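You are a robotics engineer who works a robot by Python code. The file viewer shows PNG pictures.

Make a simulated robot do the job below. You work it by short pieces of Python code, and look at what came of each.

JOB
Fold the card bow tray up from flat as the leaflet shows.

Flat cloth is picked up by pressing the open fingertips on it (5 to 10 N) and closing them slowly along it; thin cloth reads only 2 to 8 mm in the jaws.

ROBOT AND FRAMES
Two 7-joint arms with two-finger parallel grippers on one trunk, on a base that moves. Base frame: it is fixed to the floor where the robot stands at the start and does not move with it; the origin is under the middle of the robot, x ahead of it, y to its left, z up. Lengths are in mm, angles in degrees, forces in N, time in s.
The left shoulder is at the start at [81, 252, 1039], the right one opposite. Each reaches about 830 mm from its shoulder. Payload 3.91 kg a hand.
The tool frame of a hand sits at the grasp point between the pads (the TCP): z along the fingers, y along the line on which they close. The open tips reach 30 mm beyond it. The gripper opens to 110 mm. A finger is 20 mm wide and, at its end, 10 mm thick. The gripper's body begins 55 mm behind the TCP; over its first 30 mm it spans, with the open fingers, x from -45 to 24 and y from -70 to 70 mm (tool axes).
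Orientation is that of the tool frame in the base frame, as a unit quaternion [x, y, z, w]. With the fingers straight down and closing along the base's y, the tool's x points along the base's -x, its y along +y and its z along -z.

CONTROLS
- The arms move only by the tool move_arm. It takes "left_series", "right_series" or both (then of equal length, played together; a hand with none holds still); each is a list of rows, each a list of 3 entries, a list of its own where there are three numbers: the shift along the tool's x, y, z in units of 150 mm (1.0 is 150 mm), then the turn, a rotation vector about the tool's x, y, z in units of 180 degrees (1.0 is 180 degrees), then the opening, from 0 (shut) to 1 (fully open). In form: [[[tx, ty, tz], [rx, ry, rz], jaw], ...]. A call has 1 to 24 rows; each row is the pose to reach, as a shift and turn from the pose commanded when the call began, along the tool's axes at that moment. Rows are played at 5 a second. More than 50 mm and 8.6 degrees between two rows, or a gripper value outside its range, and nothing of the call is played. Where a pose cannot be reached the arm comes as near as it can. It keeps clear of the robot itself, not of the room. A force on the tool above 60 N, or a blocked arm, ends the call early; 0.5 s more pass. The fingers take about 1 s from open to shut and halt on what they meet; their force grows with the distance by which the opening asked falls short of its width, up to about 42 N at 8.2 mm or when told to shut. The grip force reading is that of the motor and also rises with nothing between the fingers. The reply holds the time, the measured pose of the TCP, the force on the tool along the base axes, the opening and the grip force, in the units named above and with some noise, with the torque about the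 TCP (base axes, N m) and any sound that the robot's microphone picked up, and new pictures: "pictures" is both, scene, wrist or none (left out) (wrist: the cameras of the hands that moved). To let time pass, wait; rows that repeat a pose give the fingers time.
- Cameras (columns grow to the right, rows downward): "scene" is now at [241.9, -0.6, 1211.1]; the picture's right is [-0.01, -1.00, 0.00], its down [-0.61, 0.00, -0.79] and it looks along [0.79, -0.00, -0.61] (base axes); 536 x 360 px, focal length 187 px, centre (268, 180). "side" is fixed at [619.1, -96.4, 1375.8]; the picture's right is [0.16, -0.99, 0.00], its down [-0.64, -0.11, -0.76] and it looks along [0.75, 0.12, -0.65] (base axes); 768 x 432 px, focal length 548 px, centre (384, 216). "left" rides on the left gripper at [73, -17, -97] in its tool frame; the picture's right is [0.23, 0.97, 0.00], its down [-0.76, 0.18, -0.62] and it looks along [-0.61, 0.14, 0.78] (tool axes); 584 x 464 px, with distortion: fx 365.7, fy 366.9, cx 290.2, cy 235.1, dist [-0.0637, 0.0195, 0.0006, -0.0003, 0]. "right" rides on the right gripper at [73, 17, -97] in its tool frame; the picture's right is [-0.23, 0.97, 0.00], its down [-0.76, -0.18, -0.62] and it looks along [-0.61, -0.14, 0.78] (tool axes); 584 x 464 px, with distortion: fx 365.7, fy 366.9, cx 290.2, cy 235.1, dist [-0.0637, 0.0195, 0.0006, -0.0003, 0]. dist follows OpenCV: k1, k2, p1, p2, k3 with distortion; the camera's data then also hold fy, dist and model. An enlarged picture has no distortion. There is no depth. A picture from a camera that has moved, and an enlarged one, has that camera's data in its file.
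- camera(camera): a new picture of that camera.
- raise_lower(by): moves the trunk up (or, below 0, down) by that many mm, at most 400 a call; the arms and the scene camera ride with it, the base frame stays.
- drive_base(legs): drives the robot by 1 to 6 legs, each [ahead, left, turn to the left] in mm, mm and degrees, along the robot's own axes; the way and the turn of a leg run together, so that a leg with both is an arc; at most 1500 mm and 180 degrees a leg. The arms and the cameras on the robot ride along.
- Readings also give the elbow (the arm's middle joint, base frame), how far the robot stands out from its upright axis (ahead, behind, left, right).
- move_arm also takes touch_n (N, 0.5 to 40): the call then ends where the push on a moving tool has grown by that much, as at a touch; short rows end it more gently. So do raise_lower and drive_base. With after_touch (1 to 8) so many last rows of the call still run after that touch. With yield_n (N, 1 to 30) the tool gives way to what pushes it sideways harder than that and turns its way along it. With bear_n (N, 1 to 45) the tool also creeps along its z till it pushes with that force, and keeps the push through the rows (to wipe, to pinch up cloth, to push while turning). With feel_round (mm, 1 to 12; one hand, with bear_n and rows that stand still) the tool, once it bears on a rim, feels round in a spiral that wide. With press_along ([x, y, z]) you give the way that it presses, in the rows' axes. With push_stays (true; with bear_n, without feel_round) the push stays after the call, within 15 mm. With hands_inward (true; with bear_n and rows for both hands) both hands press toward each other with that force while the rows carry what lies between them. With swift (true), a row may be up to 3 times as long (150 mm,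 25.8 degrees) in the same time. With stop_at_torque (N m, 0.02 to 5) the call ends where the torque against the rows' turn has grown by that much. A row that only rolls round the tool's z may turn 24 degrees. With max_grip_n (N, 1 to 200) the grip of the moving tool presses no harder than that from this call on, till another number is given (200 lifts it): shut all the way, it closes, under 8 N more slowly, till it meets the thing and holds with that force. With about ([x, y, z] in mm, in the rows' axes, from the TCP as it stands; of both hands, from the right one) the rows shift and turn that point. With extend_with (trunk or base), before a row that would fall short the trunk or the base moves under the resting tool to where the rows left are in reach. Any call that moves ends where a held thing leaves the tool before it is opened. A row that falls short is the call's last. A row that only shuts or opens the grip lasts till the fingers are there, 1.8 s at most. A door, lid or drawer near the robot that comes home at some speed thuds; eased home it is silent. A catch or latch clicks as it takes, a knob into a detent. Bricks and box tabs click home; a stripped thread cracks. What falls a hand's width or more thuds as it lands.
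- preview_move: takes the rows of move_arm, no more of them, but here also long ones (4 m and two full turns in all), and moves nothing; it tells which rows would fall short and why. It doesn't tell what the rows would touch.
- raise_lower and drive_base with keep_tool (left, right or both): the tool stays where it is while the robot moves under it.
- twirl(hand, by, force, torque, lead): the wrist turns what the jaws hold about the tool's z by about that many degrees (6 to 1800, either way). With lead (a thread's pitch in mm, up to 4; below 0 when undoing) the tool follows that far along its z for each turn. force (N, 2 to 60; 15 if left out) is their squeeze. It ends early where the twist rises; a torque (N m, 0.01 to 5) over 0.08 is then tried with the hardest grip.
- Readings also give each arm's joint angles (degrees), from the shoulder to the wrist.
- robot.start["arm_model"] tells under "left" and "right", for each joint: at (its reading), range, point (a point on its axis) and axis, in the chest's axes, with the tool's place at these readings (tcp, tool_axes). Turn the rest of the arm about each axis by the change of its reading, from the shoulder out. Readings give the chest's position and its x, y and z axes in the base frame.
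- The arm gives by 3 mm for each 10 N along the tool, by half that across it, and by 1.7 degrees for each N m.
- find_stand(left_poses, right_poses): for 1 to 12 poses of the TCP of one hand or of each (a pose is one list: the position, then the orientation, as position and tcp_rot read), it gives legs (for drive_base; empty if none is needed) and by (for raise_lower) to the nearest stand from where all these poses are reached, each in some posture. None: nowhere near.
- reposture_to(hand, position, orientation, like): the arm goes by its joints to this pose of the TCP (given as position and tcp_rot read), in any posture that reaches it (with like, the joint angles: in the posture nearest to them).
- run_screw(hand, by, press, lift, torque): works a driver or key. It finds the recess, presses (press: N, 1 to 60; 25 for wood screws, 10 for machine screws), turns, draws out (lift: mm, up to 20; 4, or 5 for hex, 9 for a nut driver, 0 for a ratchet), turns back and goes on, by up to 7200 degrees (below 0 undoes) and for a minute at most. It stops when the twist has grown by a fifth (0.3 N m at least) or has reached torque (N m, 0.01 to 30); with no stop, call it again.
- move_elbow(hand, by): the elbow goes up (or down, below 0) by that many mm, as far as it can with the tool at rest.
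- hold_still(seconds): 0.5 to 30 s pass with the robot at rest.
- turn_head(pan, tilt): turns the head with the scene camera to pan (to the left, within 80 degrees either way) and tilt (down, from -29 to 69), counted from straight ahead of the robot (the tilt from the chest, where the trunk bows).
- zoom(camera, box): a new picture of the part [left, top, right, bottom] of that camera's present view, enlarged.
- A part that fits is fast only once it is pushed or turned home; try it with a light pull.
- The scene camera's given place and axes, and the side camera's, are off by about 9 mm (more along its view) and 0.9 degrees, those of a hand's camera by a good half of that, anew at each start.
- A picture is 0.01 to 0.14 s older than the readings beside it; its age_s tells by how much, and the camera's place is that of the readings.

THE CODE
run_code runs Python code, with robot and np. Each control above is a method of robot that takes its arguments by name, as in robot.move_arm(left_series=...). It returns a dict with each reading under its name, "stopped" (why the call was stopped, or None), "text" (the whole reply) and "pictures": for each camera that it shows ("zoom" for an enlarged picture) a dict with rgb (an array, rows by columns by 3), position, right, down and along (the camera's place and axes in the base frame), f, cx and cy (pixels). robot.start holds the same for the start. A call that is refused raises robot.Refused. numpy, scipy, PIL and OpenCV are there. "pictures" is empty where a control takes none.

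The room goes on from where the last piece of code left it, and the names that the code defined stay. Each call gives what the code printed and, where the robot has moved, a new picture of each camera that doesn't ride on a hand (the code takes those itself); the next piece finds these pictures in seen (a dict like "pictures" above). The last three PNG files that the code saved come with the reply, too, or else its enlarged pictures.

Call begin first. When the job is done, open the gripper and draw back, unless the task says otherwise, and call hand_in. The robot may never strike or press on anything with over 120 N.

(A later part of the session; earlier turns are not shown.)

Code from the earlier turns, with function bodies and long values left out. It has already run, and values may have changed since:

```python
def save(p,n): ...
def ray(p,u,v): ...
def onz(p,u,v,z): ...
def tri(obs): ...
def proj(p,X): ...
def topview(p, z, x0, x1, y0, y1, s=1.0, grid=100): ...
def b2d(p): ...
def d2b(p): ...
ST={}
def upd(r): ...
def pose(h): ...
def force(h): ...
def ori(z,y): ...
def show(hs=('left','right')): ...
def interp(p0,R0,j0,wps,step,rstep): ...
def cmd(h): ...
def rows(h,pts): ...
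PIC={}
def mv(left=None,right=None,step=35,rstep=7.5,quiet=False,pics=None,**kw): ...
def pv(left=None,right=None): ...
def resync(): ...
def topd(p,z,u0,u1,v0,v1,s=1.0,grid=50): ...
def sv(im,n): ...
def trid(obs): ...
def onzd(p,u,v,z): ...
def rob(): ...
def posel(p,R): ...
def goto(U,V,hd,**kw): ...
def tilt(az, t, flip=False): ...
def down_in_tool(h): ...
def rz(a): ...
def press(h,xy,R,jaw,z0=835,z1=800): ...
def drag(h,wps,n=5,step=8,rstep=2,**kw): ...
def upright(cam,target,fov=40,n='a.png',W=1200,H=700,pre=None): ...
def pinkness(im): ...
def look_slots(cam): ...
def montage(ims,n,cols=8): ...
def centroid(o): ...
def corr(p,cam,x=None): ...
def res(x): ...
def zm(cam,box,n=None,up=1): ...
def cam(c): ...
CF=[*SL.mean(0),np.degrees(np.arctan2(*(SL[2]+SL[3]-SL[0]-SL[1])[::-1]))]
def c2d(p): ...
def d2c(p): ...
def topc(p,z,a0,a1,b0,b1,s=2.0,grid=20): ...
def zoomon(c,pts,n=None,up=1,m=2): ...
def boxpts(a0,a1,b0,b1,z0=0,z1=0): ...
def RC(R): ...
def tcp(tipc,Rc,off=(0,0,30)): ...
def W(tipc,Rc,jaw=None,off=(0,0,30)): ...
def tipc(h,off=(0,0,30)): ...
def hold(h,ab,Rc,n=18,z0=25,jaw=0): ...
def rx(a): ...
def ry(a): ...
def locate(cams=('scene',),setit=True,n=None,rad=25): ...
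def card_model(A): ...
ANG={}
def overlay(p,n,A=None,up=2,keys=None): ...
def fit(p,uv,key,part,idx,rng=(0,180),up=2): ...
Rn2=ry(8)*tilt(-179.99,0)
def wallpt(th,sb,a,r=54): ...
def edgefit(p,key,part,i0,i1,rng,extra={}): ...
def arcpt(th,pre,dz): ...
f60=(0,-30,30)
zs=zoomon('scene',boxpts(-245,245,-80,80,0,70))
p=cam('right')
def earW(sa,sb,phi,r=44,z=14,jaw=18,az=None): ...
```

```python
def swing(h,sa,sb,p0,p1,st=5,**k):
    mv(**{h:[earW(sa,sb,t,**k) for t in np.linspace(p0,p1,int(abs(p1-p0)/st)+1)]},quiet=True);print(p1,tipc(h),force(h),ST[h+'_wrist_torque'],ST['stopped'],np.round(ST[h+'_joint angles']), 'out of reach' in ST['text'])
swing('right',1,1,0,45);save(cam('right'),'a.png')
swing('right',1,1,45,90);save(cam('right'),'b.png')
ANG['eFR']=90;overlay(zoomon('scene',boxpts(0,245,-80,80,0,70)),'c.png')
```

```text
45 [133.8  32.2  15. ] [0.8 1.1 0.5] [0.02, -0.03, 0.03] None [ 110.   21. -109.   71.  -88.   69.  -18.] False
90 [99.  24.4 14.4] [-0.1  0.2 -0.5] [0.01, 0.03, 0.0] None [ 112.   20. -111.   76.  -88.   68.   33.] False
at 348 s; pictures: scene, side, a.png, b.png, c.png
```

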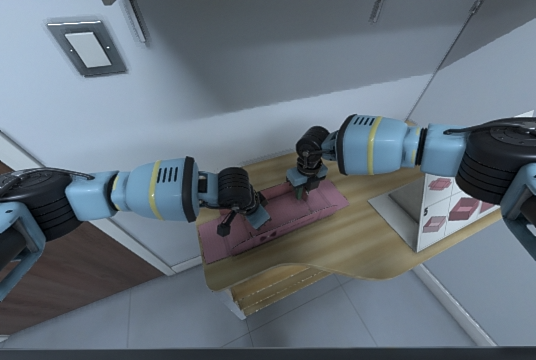

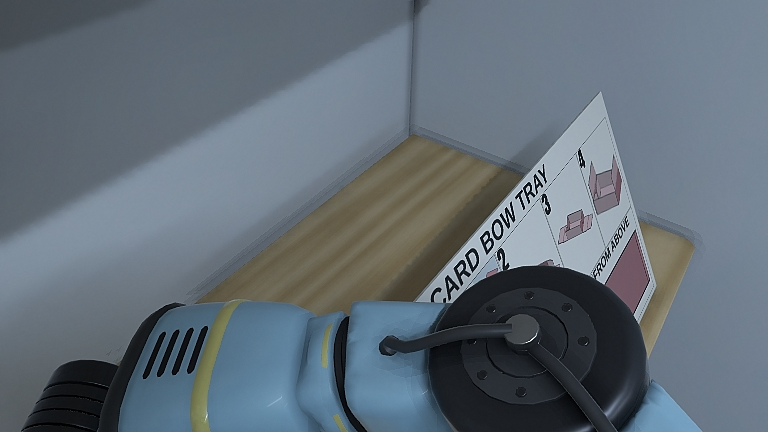

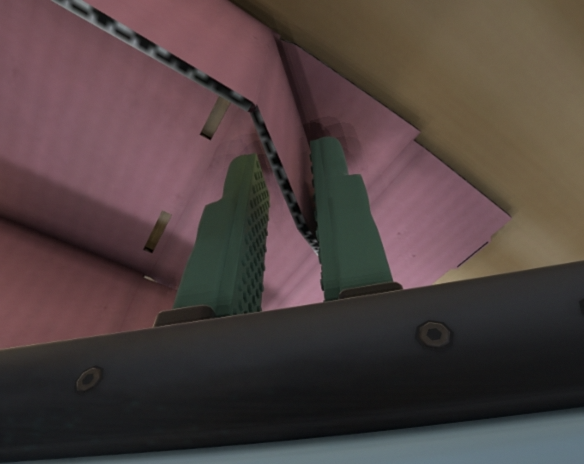

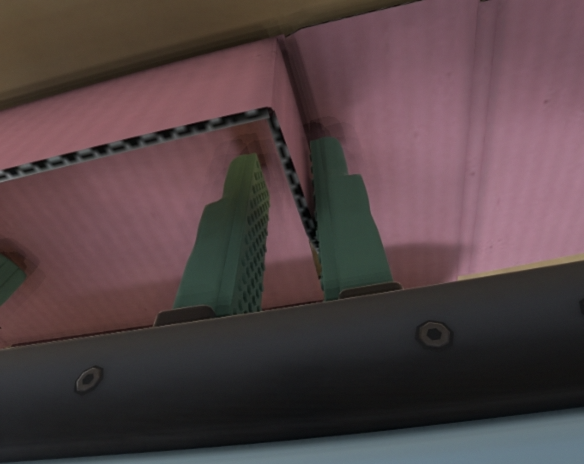

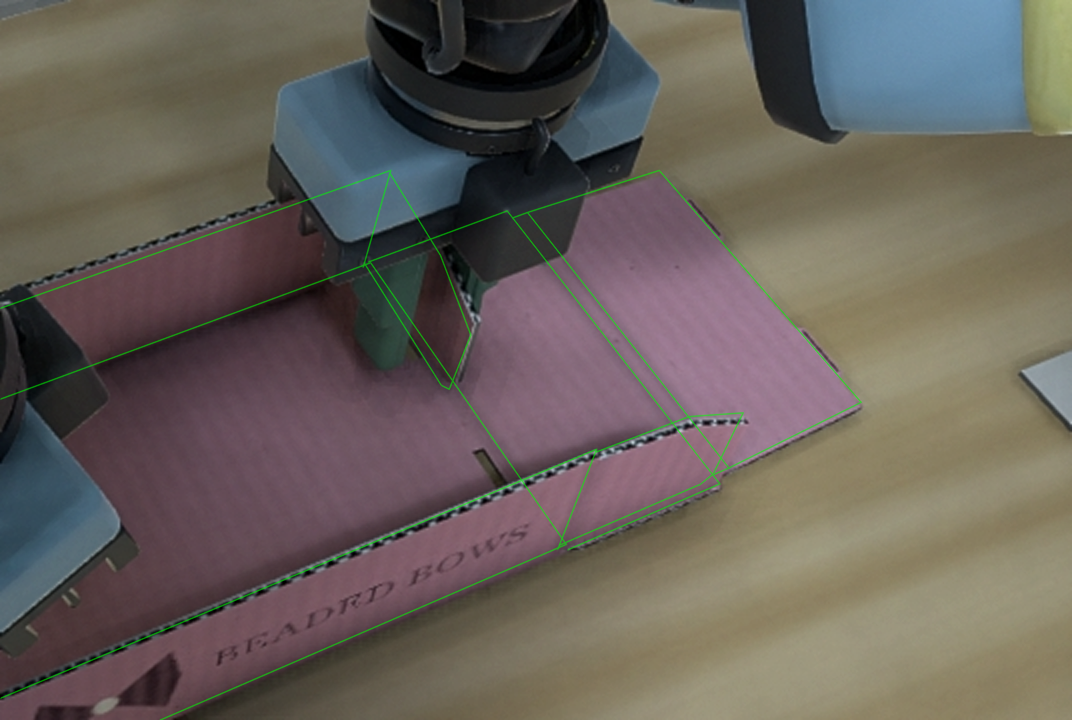

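```python
swing('right',1,1,90,95,jaw=8,r=47,st=2.5)
swing('right',1,1,95,134,jaw=8,r=47);save(cam('right'),'a.png')
swing('right',1,1,134,95,jaw=8,r=47)
mv(right=[W([106,20,14],tilt(-90,0),24)]*3+[W([106,20,85],tilt(-90,0),24),W([106,20,110],tilt(-90,0),90)],step=12,quiet=True)
p=cam('right');edgefit(p,'F','F',1,2,(70,110));edgefit(p,'eFR','eFR',4,5,(60,130));overlay(p,'b.png',up=1.5)
```

```text
95 [101.1  21.2  16. ] [0.4 0.9 0.1] [0.01, 0.03, 0.03] None [ 112.   20. -111.   77.  -88.   68.   38.] False
134 [71.7 36.1 16. ] [1.7 0.3 0. ] [-0.03, -0.02, -0.01] None [ 112.   15. -111.   73.  -86.   68.   78.] False
95 [99.8 21.3 16.6] [-0.  -0.1 -0.7] [0.0, 0.01, -0.01] None [ 112.   20. -111.   76.  -87.   68.   38.] False
F 88.0 score 29.0
eFR 91.0 score 7.2
at 355 s; pictures: scene, side, a.png, b.png
```

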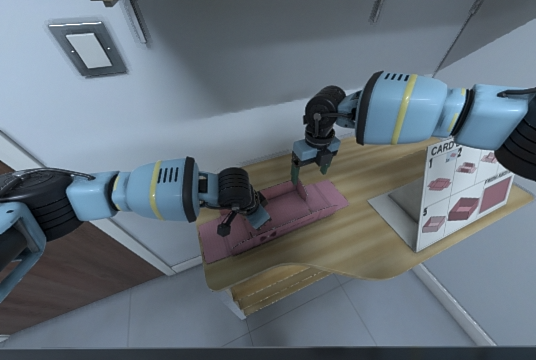

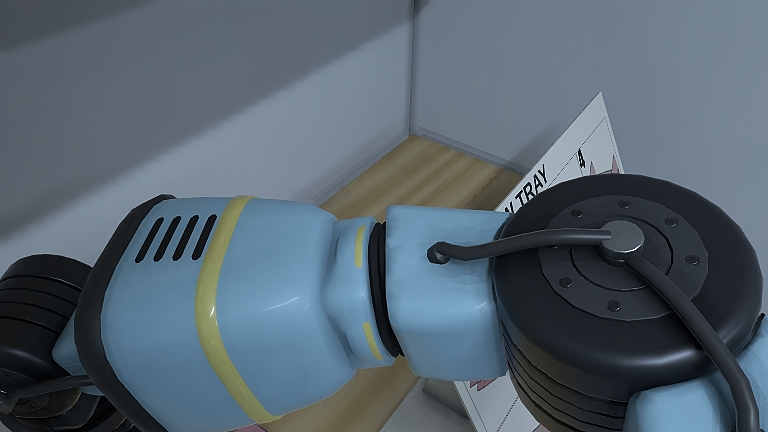

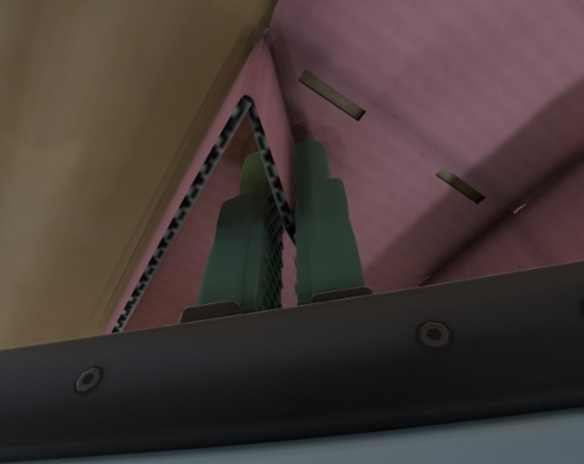

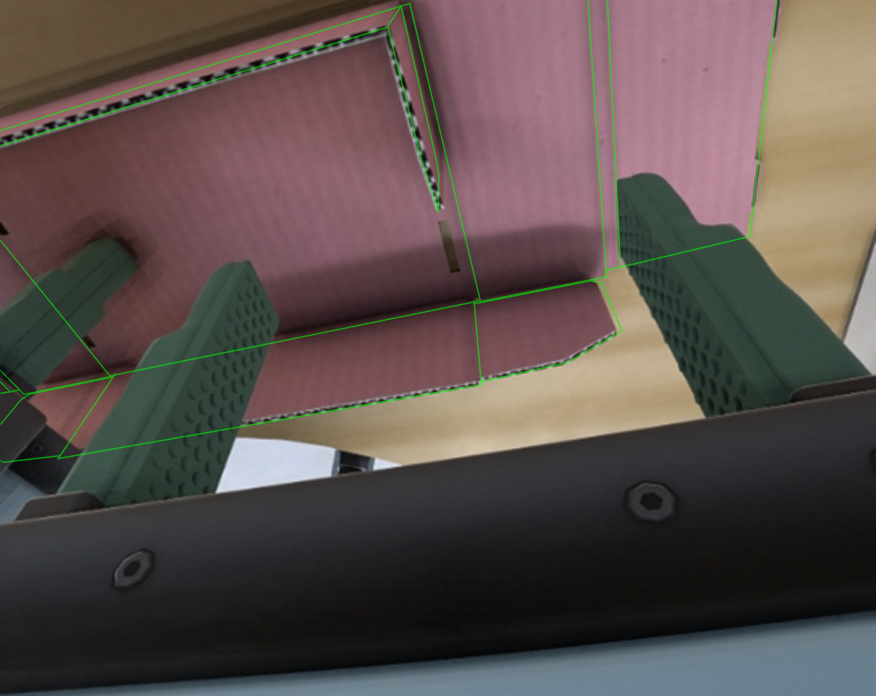

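```python
def earW(sa,sb,phi,r=44,z=14,jaw=18,flip=False):
    d=np.array([sa*np.cos(np.radians(phi)),-sb*np.sin(np.radians(phi))])
    n=np.array([-sa*np.sin(np.radians(phi)),-sb*np.cos(np.radians(phi))])
    q=np.array([sa*106.3,sb*67.0])+d*r+n*(jaw/2-1.2)
    return W([*q,z],tilt(np.degrees(np.arctan2(d[1],d[0]))+(180 if flip else 0),0),jaw)
mv(right=[W([150,-67,90],tilt(-179.9,0),20),W([150,-67,72],tilt(-179.9,0),20)],quiet=True,pics='wrist');save(PIC['right'],'a.png')
r=mv(right=[W([150,-67,14],tilt(-179.9,0),20)],step=6,touch_n=4)
assert not r['stopped']
swing('right',1,-1,0,45,flip=True);swing('right',1,-1,45,90,flip=True)
swing('right',1,-1,90,95,jaw=8,r=47,st=2.5,flip=True);swing('right',1,-1,95,115,jaw=8,r=47,flip=True)
zoomon('scene',boxpts(-100,200,-80,80,0,130),'b.png',2);
```

```text
right p [ 413.7 -349.5  826.2] z [-0.0, -0.0, -1.0] y [0.03, -1.0, 0.0] F [-0.  -0.1 -0.7] w 19.5 g 0.0 elb [ 564. -578. 1154.] q [117, 36, -118, 97, -91, 64, 127]
   time: 361.2
   right joints allow a turn about the tool's z of: [40.0, -300.0]
45 [132.4 -29.5  15.1] [ 0.3 -0.5  0.3] [-0.05, -0.04, -0.04] None [ 116.   29. -116.   89.  -89.   64.   81.] False
90 [ 99.8 -21.3  14.9] [1.1 0.4 0.5] [0.01, 0.0, 0.0] None [ 115.   26. -115.   89.  -89.   65.   40.] False
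95 [ 98.9 -18.9  15.3] [0.7 0.1 0.3] [-0.01, 0.02, -0.01] None [ 115.   25. -115.   88.  -89.   65.   34.] False
115 [ 83.9 -23.4  15.1] [ 0.8  0.  -0.5] [0.01, 0.0, -0.02] None [ 115.   24. -114.   90.  -90.   66.   17.] False
at 368 s; pictures: scene, side, a.png, b.png
```

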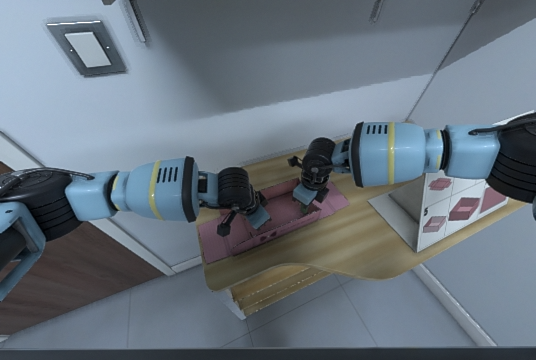

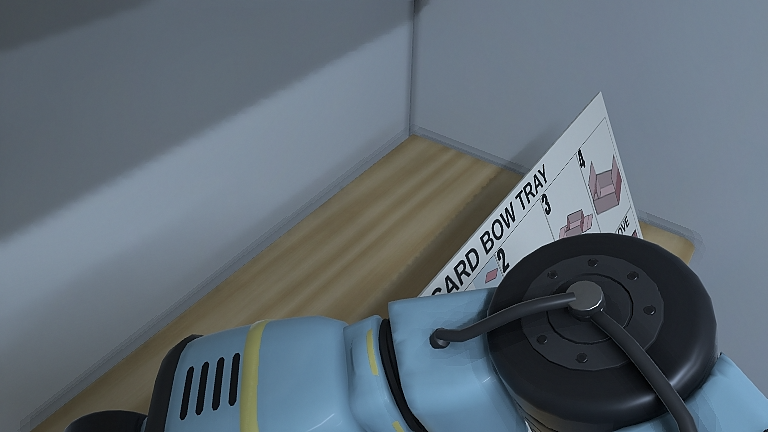

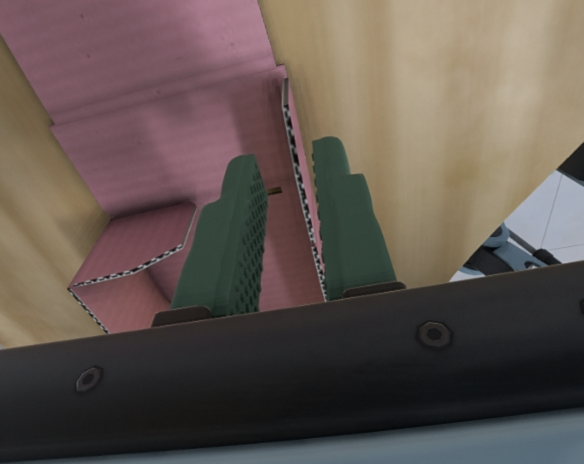

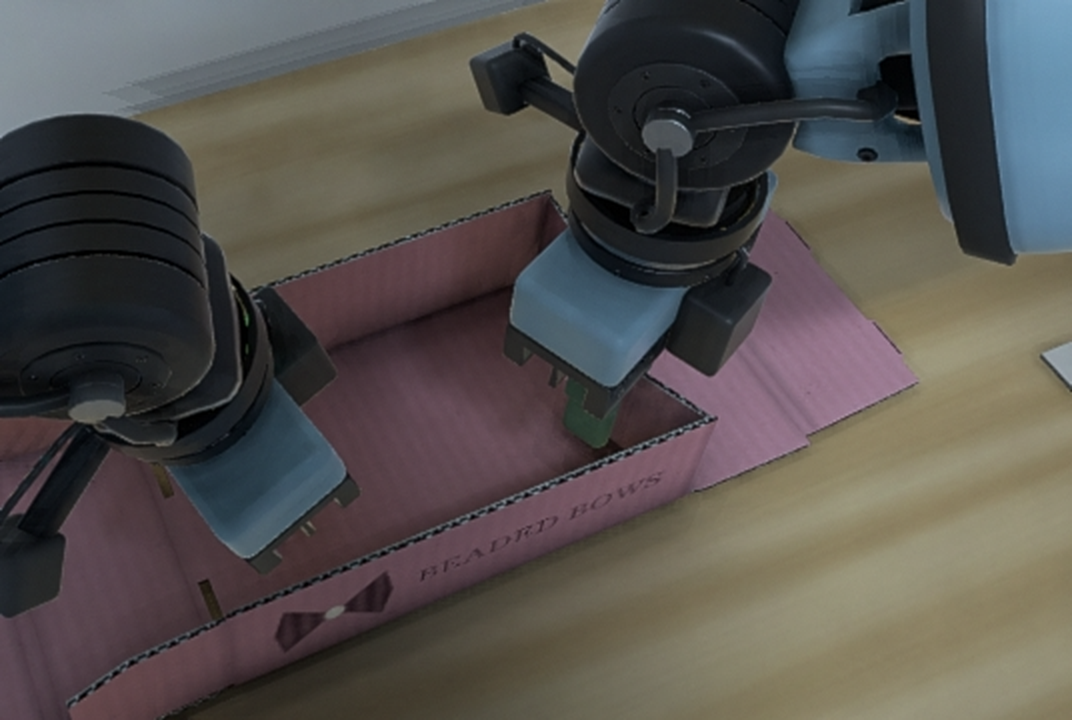

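```python
swing('right',1,-1,115,136,jaw=8,r=47,flip=True);swing('right',1,-1,136,95,jaw=8,r=47,flip=True)
mv(right=[W([105,-20,14],tilt(-90,0),22)]*3+[W([105,-20,85],tilt(-90,0),22),W([106,0,110],tilt(-90,0),90)],step=12,quiet=True)
p=cam('right');edgefit(p,'F','F',1,2,(70,110));edgefit(p,'N','N',1,2,(70,110));edgefit(p,'eFR','eFR',4,5,(60,130));edgefit(p,'eNR','eNR',4,5,(60,130));overlay(p,'a.png',up=1.5)
mv(left=[W([-55,0,90],tilt(12,18)),W([-150,-60,100],tilt(60,0),20),W([-150,-67,90],tilt(180,0),20)],right=[W([50,0,110],tilt(-175,12),0)])
hold('right',[45,0],tilt(-175,12),n=26,z0=18)
locate(('right','left'))
mv(left=[W([-150,-67,72],tilt(180,0),20)],quiet=True,pics='wrist');save(PIC['left'],'b.png')
```

```text
136 [ 70.8 -34.1  14.8] [-0.   0.3  0.3] [0.03, -0.02, 0.01] None [ 115.   24. -116.   93.  -91.   65.   -0.] False
95 [100.  -19.1  13.7] [ 0.3  0.6 -0.4] [0.02, 0.01, 0.02] None [ 114.   25. -114.   88.  -90.   66.   34.] False
F 87.5 score 19.7
N 92.0 score 4.5
eFR 89.5 score 17.5
eNR 92.5 score 4.8
left p [ 111.1 -359.   899.2] z [0.0, 0.0, -1.0] y [0.04, -1.0, -0.0] F [-0.2  1.3 -0.1] w 20.1 g 0.0 elb [-185. -275. 1051.] q [94, 28, -80, 120, -107, 99, 23]
right p [ 317.3 -285.   921.5] z [-0.21, -0.03, -0.98] y [0.12, -0.99, 0.0] F [0.3 0.3 0.1] w 0.0 g 32.2 elb [ 517. -530. 1193.] q [124, 24, -111, 87, -69, 67, 117]
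   time: 381.4
   left joints allow a turn about the tool's z of: [200.0, -150.0]
   right joints allow a turn about the tool's z of: [70.0, -290.0]
touch [45.7 -0.5  4.8] True
right p [ 312.4 -286.   813.7] z [-0.21, -0.03, -0.98] y [0.12, -0.99, 0.0] F [ 3.  -4.9 24.4] w 0.0 g 32.6 elb [ 498. -516. 1130.] q [112, 20, -115, 80, -76, 59, 116]
   time: 385.9
   right joints allow a turn about the tool's z of: [60.0, -280.0]
slots found [] []
at 387 s; pictures: scene, side, a.png, b.png
```

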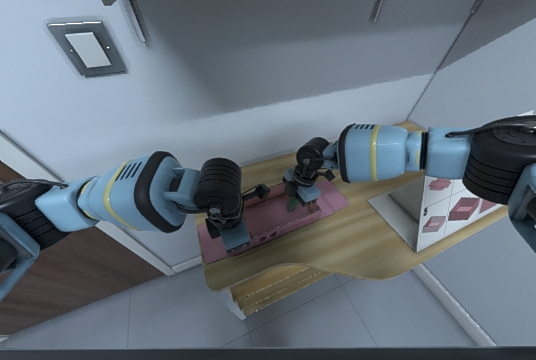

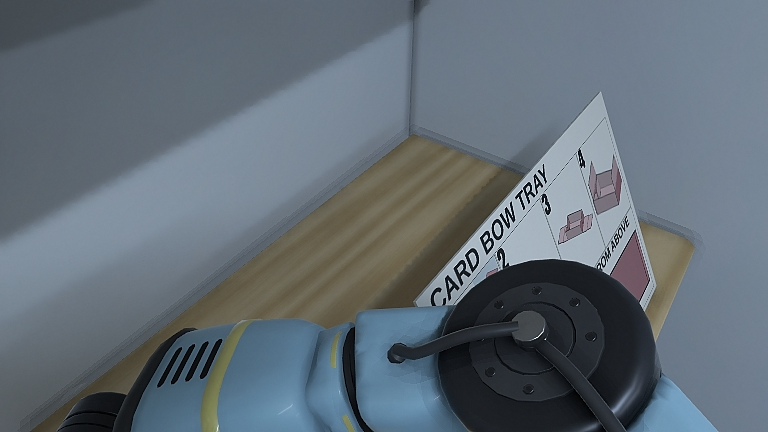

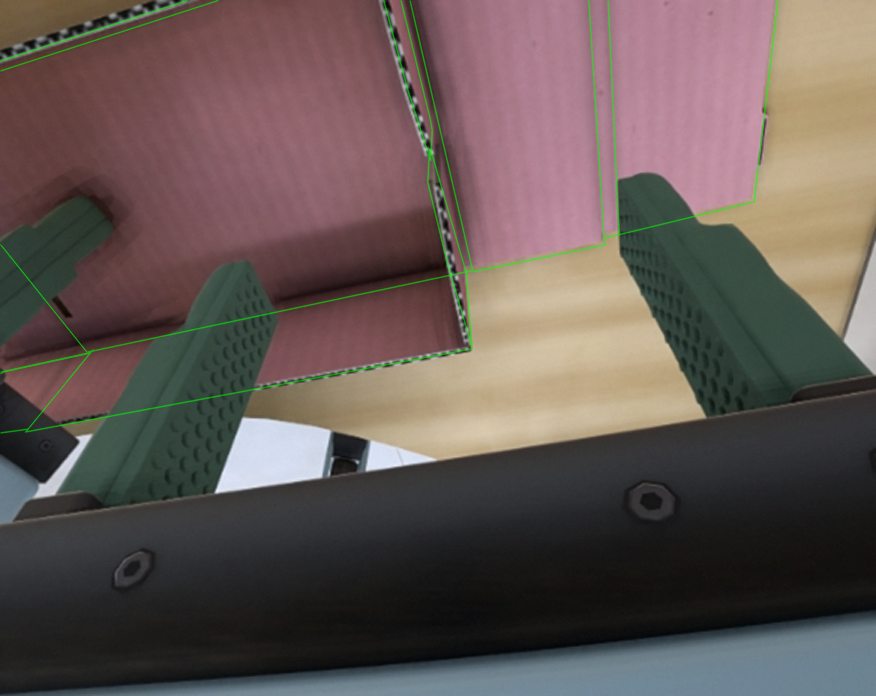

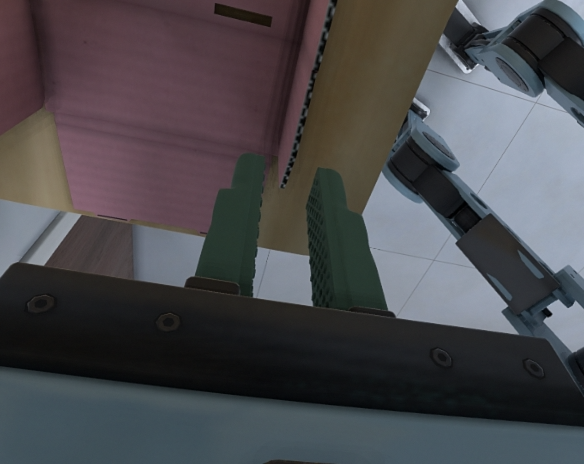

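```python
r=mv(left=[W([-150,-67,14],tilt(180,0),20)],step=6,touch_n=4)
assert not r['stopped']
swing('left',-1,-1,0,45);swing('left',-1,-1,45,90)
swing('left',-1,-1,90,95,jaw=8,r=47,st=2.5);swing('left',-1,-1,95,136,jaw=8,r=47);save(cam('left'),'a.png')
swing('left',-1,-1,136,95,jaw=8,r=47)
mv(left=[W([-105,-20,14],tilt(90,0),22)]*3+[W([-105,-20,90],tilt(90,0),22),W([-150,66,90],tilt(180,0),20),W([-150,66,72],tilt(180,0),20)],step=12,pics='wrist');save(PIC['left'],'b.png')
```

```text
left p [ 112.1 -358.6  823.9] z [0.0, -0.0, -1.0] y [0.03, -1.0, 0.0] F [-0.   0.4  0.1] w 20.1 g 0.1 elb [-188. -291. 1015.] q [87, 28, -86, 115, -116, 92, 20]
   time: 390.1
   left joints allow a turn about the tool's z of: [200.0, -170.0]
45 [-132.7  -30.5   14.4] [-0.4 -1.  -1. ] [-0.01, 0.01, -0.02] None [  93.   26.  -90.  107. -111.   87.  -30.] False
90 [-99.3 -22.5  14.2] [-1.  -0.5  0. ] [-0.02, -0.03, 0.01] None [  97.   20.  -93.  100. -108.   84.  -76.] False
95 [-99.4 -20.2  14.5] [-0.1 -0.   0.7] [0.03, 0.02, -0.03] None [  98.   21.  -94.  100. -108.   83.  -81.] False
136 [-70.4 -36.7  14.7] [-1.2  0.3  1.4] [-0.01, 0.03, -0.03] None [ 100.   15.  -97.   96. -105.   81. -119.] False
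95 [-98.5 -20.8  14.3] [-0.  -0.4  0.3] [0.0, 0.02, -0.01] None [  98.   21.  -95.  100. -107.   82.  -81.] False
left p [ 108.2 -225.1  882.4] z [0.0, -0.0, -1.0] y [0.03, -1.0, 0.0] F [ 0.   0.6 -0.5] w 21.0 g 0.1 elb [-195. -268. 1080.] q [100, 31, -84, 97, -103, 90, -1]
   time: 405.6
   left joints allow a turn about the tool's z of: [170.0, -180.0]
at 406 s; pictures: scene, side, a.png, b.png
```

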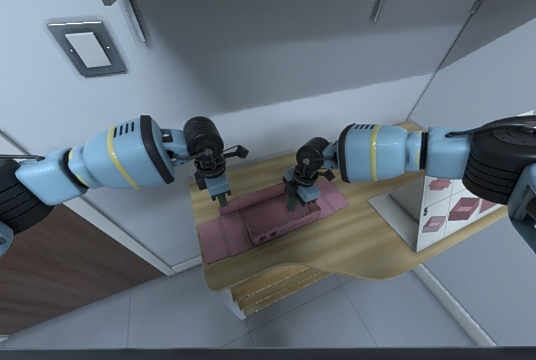

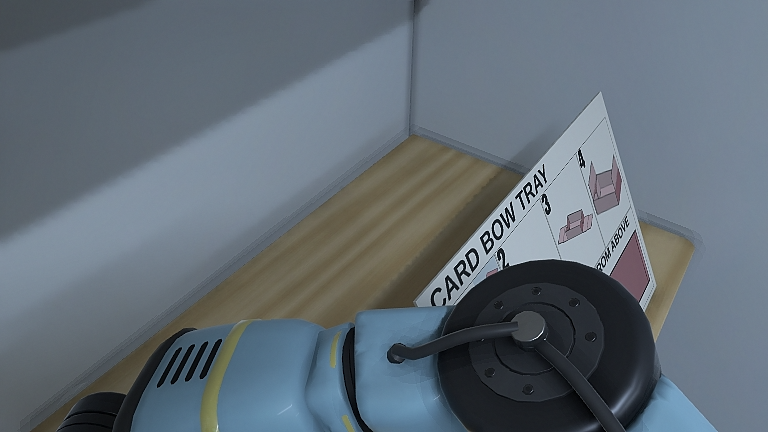

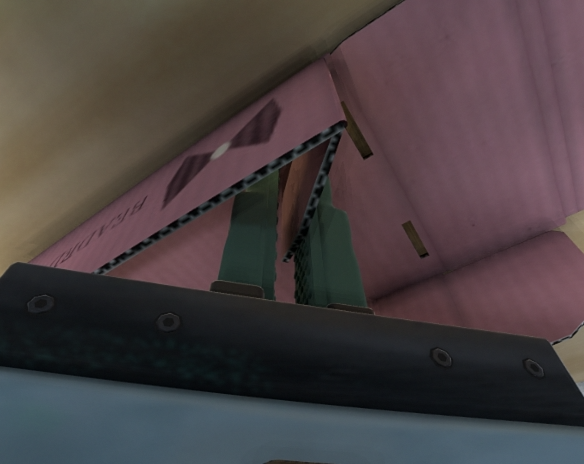

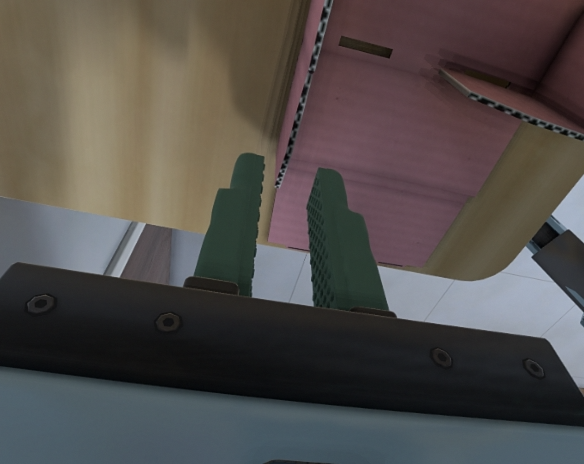

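```python
r=mv(left=[W([-150,66,14],tilt(180,0),20)],step=6,touch_n=4)
assert not r['stopped']
swing('left',-1,1,0,45);swing('left',-1,1,45,90)
swing('left',-1,1,90,95,jaw=8,r=47,st=2.5);swing('left',-1,1,95,136,jaw=8,r=47)
swing('left',-1,1,136,95,jaw=8,r=47)
mv(left=[W([-105,20,14],tilt(270,0),22)]*3+[W([-105,20,90],tilt(270,0),22)],step=12,quiet=True)
mv(left=[W([-115,0,110],tilt(180,0),100),W([-115,-10,110],tilt(90,0),100)])
p=cam('left');edgefit(p,'F','F',1,2,(70,110));edgefit(p,'N','N',1,2,(70,110));edgefit(p,'eFL','eFL',4,5,(60,130));edgefit(p,'eNL','eNL',4,5,(60,130));overlay(p,'a.png',up=1.5)
overlay(zoomon('scene',boxpts(-245,245,-80,80,0,70)),'b.png')
```

```text
left p [ 109.5 -225.   824. ] z [0.0, -0.0, -1.0] y [0.03, -1.0, 0.0] F [0.6 0.8 0.3] w 21.0 g 0.1 elb [-192. -277. 1054.] q [95, 30, -87, 93, -108, 84, -2]
   time: 408.2
   left joints allow a turn about the tool's z of: [170.0, -180.0]
45 [-130.    31.    14.2] [-1.3  1.7 -0.2] [0.06, -0.03, 0.0] None [  90.   26.  -82.   97. -112.   89.   48.] False
90 [-98.   22.6  14.2] [-1.7 -0.7  0.1] [0.0, -0.03, 0.0] None [  88.   20.  -78.   92. -115.   92.   93.] False
95 [-99.1  21.3  15. ] [-1.6 -0.1  0.6] [0.01, 0.0, 0.02] None [  87.   21.  -78.   93. -116.   93.   98.] False
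136 [-70.1  36.8  14.1] [-0.9 -0.8  1. ] [0.04, 0.07, 0.0] None [  85.   15.  -72.   84. -120.   96.  133.] False
95 [-99.5  19.7  14.5] [ 0.5  0.5 -0.4] [-0.03, 0.0, 0.0] None [  87.   20.  -77.   93. -116.   93.   98.] False
left p [ 145.2 -300.4  919.7] z [0.0, -0.0, -1.0] y [-1.0, -0.03, -0.0] F [-0.2  0.1  0.2] w 99.8 g 0.0 elb [-161. -261. 1096.] q [103, 25, -85, 106, -100, 93, -76]
   time: 426.2
   left joints allow a turn about the tool's z of: [90.0, -250.0]
F 90.0 score 8.7
N 90.5 score 11.2
eFL 91.0 score 7.0
eNL 90.0 score 5.2
at 426 s; pictures: scene, side, a.png, b.png
```

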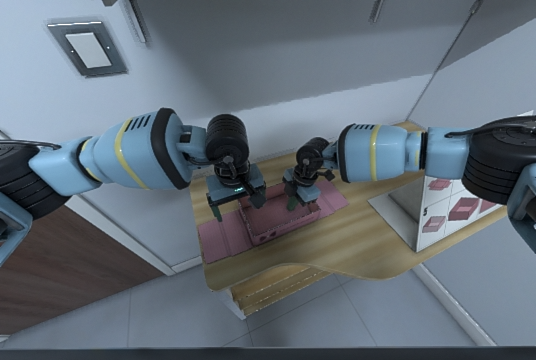

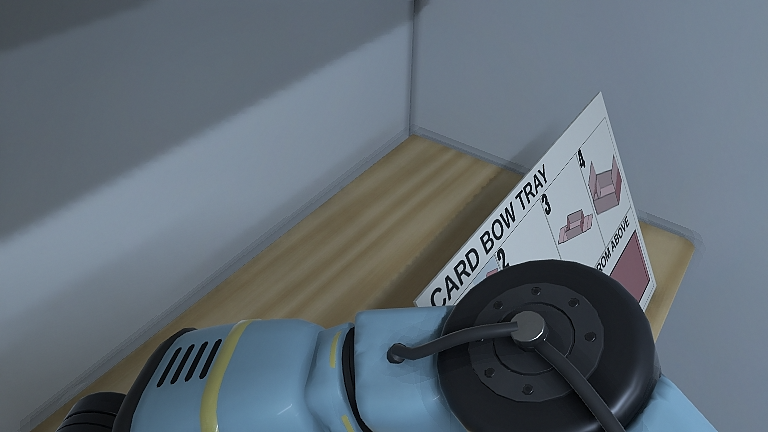

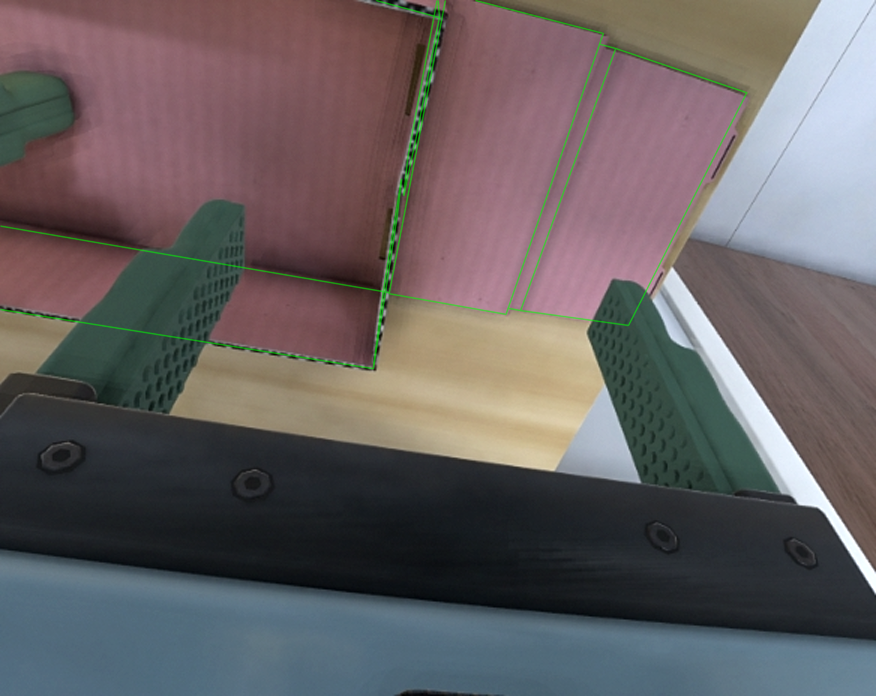

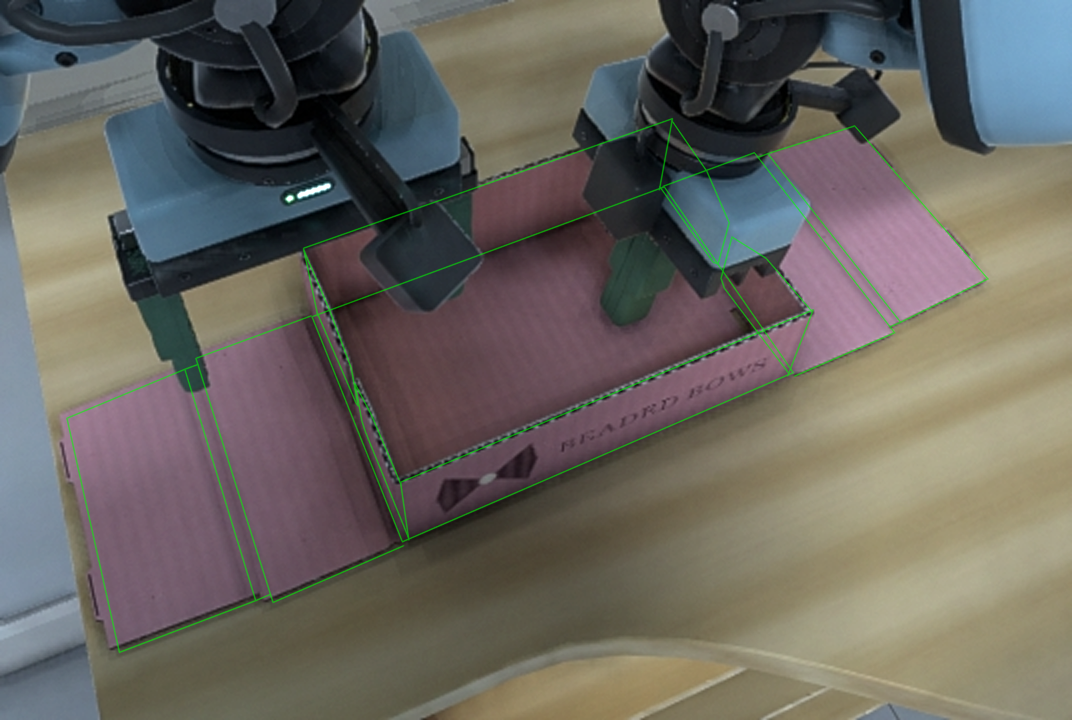

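```python
def pinch_move(h,ab,az,dUV,drot=0,lift=1.0):
    R0=tilt(az,0)
    mv(**{h:[W([*ab,85],R0,26),W([*ab,72],R0,26)]},quiet=True)
    r=mv(**{h:[W([*ab,45],R0,26)]},step=6,touch_n=4,quiet=True); assert not r['stopped']
    mv(**{h:[W([*ab,45],R0,j) for j in(15,9,5,1,1,1)]})
    c0=list(CF);n=int(max(np.linalg.norm(dUV)/10,abs(drot)/4,1))+1;w=[W([*ab,45+lift],R0)]
    for i in range(1,n+1):
        CF[:]=[c0[0]+dUV[0]*i/n,c0[1]+dUV[1]*i/n,c0[2]+drot*i/n];w.append(W([*ab,45+lift],R0))
    mv(**{h:w+[W([*ab,45],R0)]})
    mv(**{h:[W([*ab,45],R0,26)]*3+[W([*ab,100],R0,26)]},step=15,quiet=True)
mv(left=[([-20,-290,930],tilt(60,5),0)],right=[W([45,0,90],tilt(-175,12))],quiet=True)
pinch_move('right',[15,-67.3],-179.9,[-112,5],-1.8)
mv(right=[W([20,0,115],tilt(-179.9,0),100)],quiet=True)
locate(('right','scene','left'),n='b.png')
overlay(zoomon('scene',boxpts(-245,245,-80,80,0,70)),'a.png')
```

```text
right p [ 278.5 -354.9  855. ] z [0.0, -0.0, -1.0] y [0.03, -1.0, 0.0] F [1.2 0.  0.2] w 1.5 g 42.2 elb [ 496. -514. 1193.] q [123, 19, -121, 104, -89, 61, 149]
   time: 433.1
   right joints allow a turn about the tool's z of: [20.0, -320.0]
right p [ 163.3 -350.2  854.4] z [0.0, -0.0, -1.0] y [0.0, -1.0, 0.0] F [0.2 0.  2.7] w 1.5 g 41.9 elb [ 410. -468. 1183.] q [122, 3, -117, 98, -87, 63, 161]
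   time: 436.3
   right joints allow a turn about the tool's z of: [10.0, -330.0]
n 2 shift [ 0.6 -1.7] turn 0.07 res 0.2
CF [ 149.1 -284.5    0.1]
at 439 s; pictures: scene, side, b.png, a.png
```

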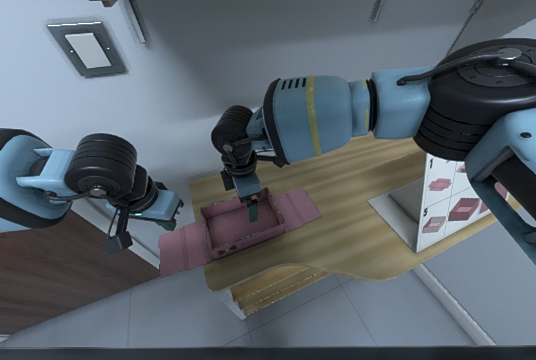

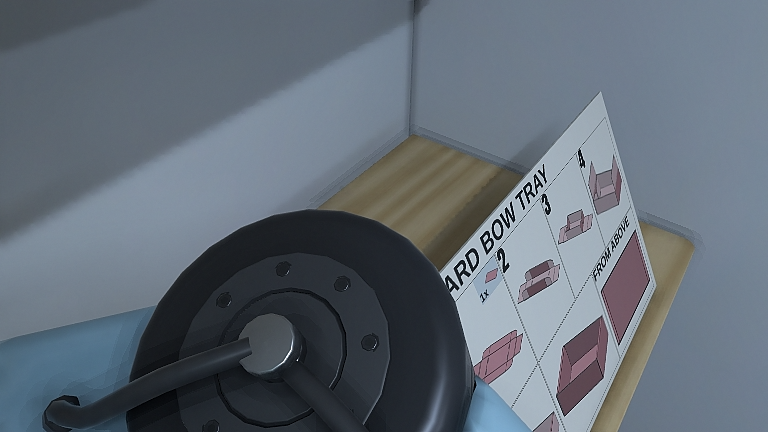

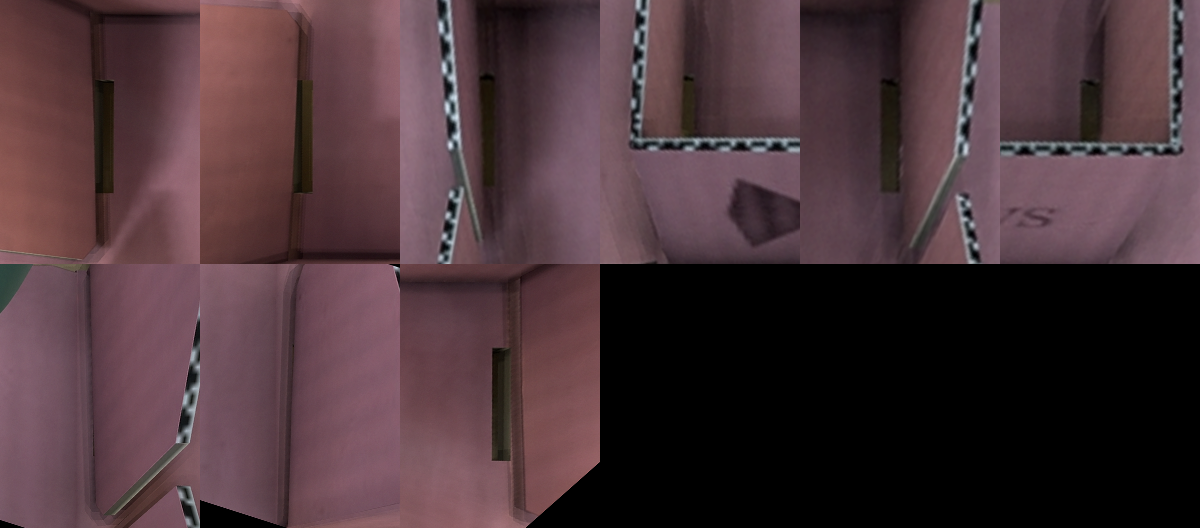

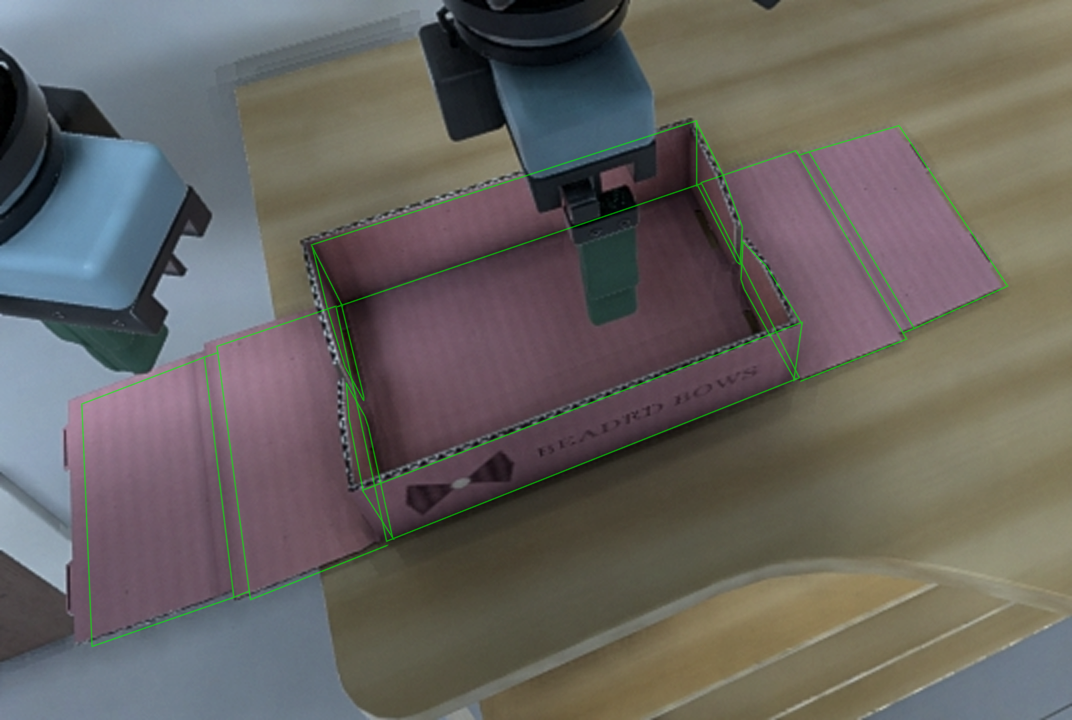

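```python
mv(right=[W([25,0,95],tilt(-172,12),0)]*3,quiet=True)
hold('right',[25,0],tilt(-172,12),n=26,z0=18)
RH=tilt(4,90);up_=(-10,0,30)
w=[W([-260,0,110],tilt(30,30),0,up_),W([-300,0,60],tilt(15,60),0,up_),W([-300,0,-14],RH,0,up_),W([-173,0,-14],RH,0,up_)]
pv(left=w)
r=mv(left=w[:3],step=25)
zoomon('scene',boxpts(-380,145,-80,80,0,70),'a.png',2);
```

```text
touch [24.8 -0.8  4.8] True
right p [ 179.9 -284.5  813.7] z [-0.2, -0.02, -0.98] y [0.14, -0.99, -0.0] F [ 2.3 -4.9 26.1] w 0.1 g 32.7 elb [ 424. -473. 1116.] q [110, 6, -112, 79, -81, 59, 130]
   time: 445.0
   right joints allow a turn about the tool's z of: [40.0, -300.0]
every row is in reach
left p [-182.8 -286.5  756.3] z [1.0, 0.07, -0.0] y [-0.07, 1.0, 0.0] F [0.1 0.9 0.8] w 0.0 g 30.9 elb [-436. -443. 1019.] q [36, 70, -69, 78, -164, -70, -154]
   time: 450.2
   left joints allow a turn about the tool's z of: [10.0, -340.0]
at 450 s; pictures: scene, side, a.png
```

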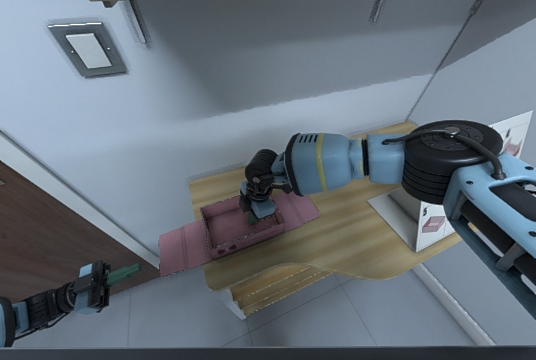

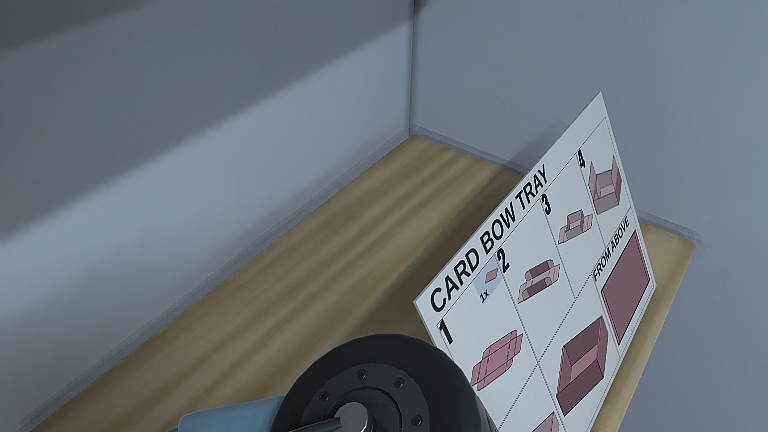

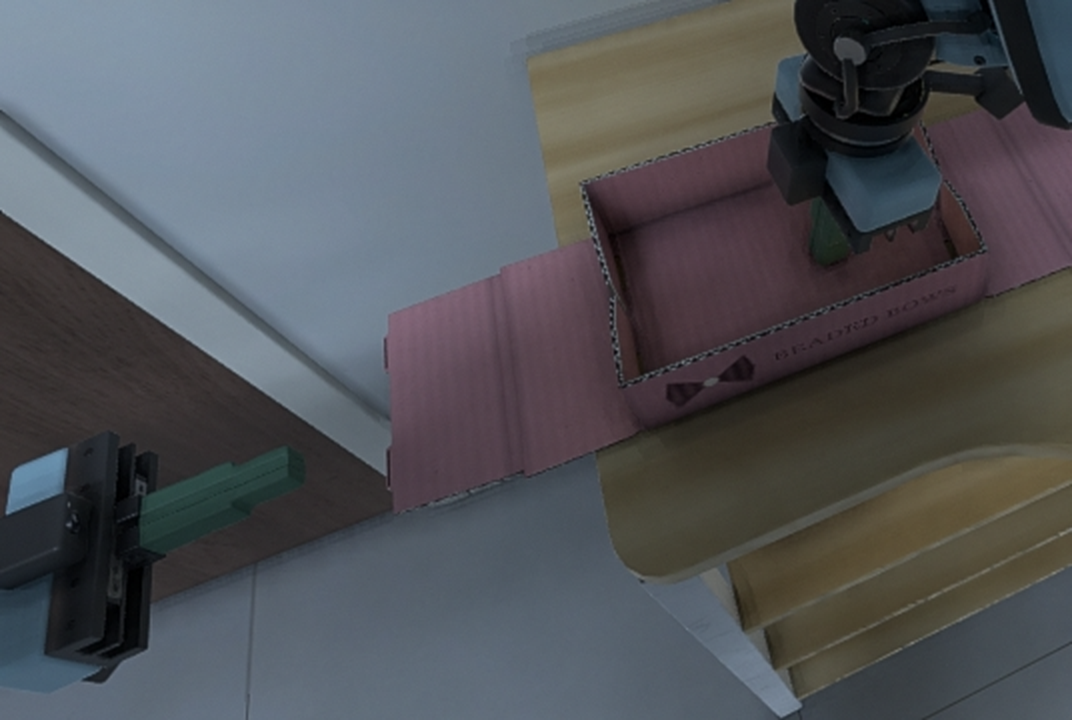

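```python
r=mv(left=[W([-200,0,-14],RH,0,up_)],step=20,quiet=True)
r=mv(left=[W([-174,0,-12],RH,0,up_)],step=5,touch_n=4)
def endpt(th,sa,r=56): 
    t=np.radians(th); return [sa*(109.5+r*np.cos(t)+1.3*np.sin(t)),0,1.3+r*np.sin(t)-1.3*np.cos(t)]
mv(left=[W([-174,0,0],RH,0,up_)]+[W(endpt(t,-1,np.interp(t,[0,25],[64,56])),RH,0,up_) for t in np.arange(3,46,3)],step=5)
ANG['L']=45
overlay(zoomon('scene',boxpts(-280,145,-80,80,0,100)),'a.png');overlay(cam('right'),'b.png',up=1.5)
```

```text
left p [ -55.3 -284.9  757.3] z [1.0, 0.07, -0.0] y [-0.07, 1.0, 0.0] F [ 0.9 -0.6  0.1] w 0.0 g 31.0 elb [-405. -428.  987.] q [42, 62, -69, 88, -165, -51, -154]
   time: 454.0
   left joints allow a turn about the tool's z of: [10.0, -350.0]
left p [ -33.  -284.3  810.3] z [1.0, 0.07, -0.0] y [-0.07, 1.0, 0.0] F [-0.4  0.1 -1.6] w 0.0 g 30.7 elb [-419. -426. 1011.] q [43, 66, -67, 100, -164, -42, -153]
   time: 458.1
   left joints allow a turn about the tool's z of: [20.0, -350.0]
at 458 s; pictures: scene, side, a.png, b.png
```

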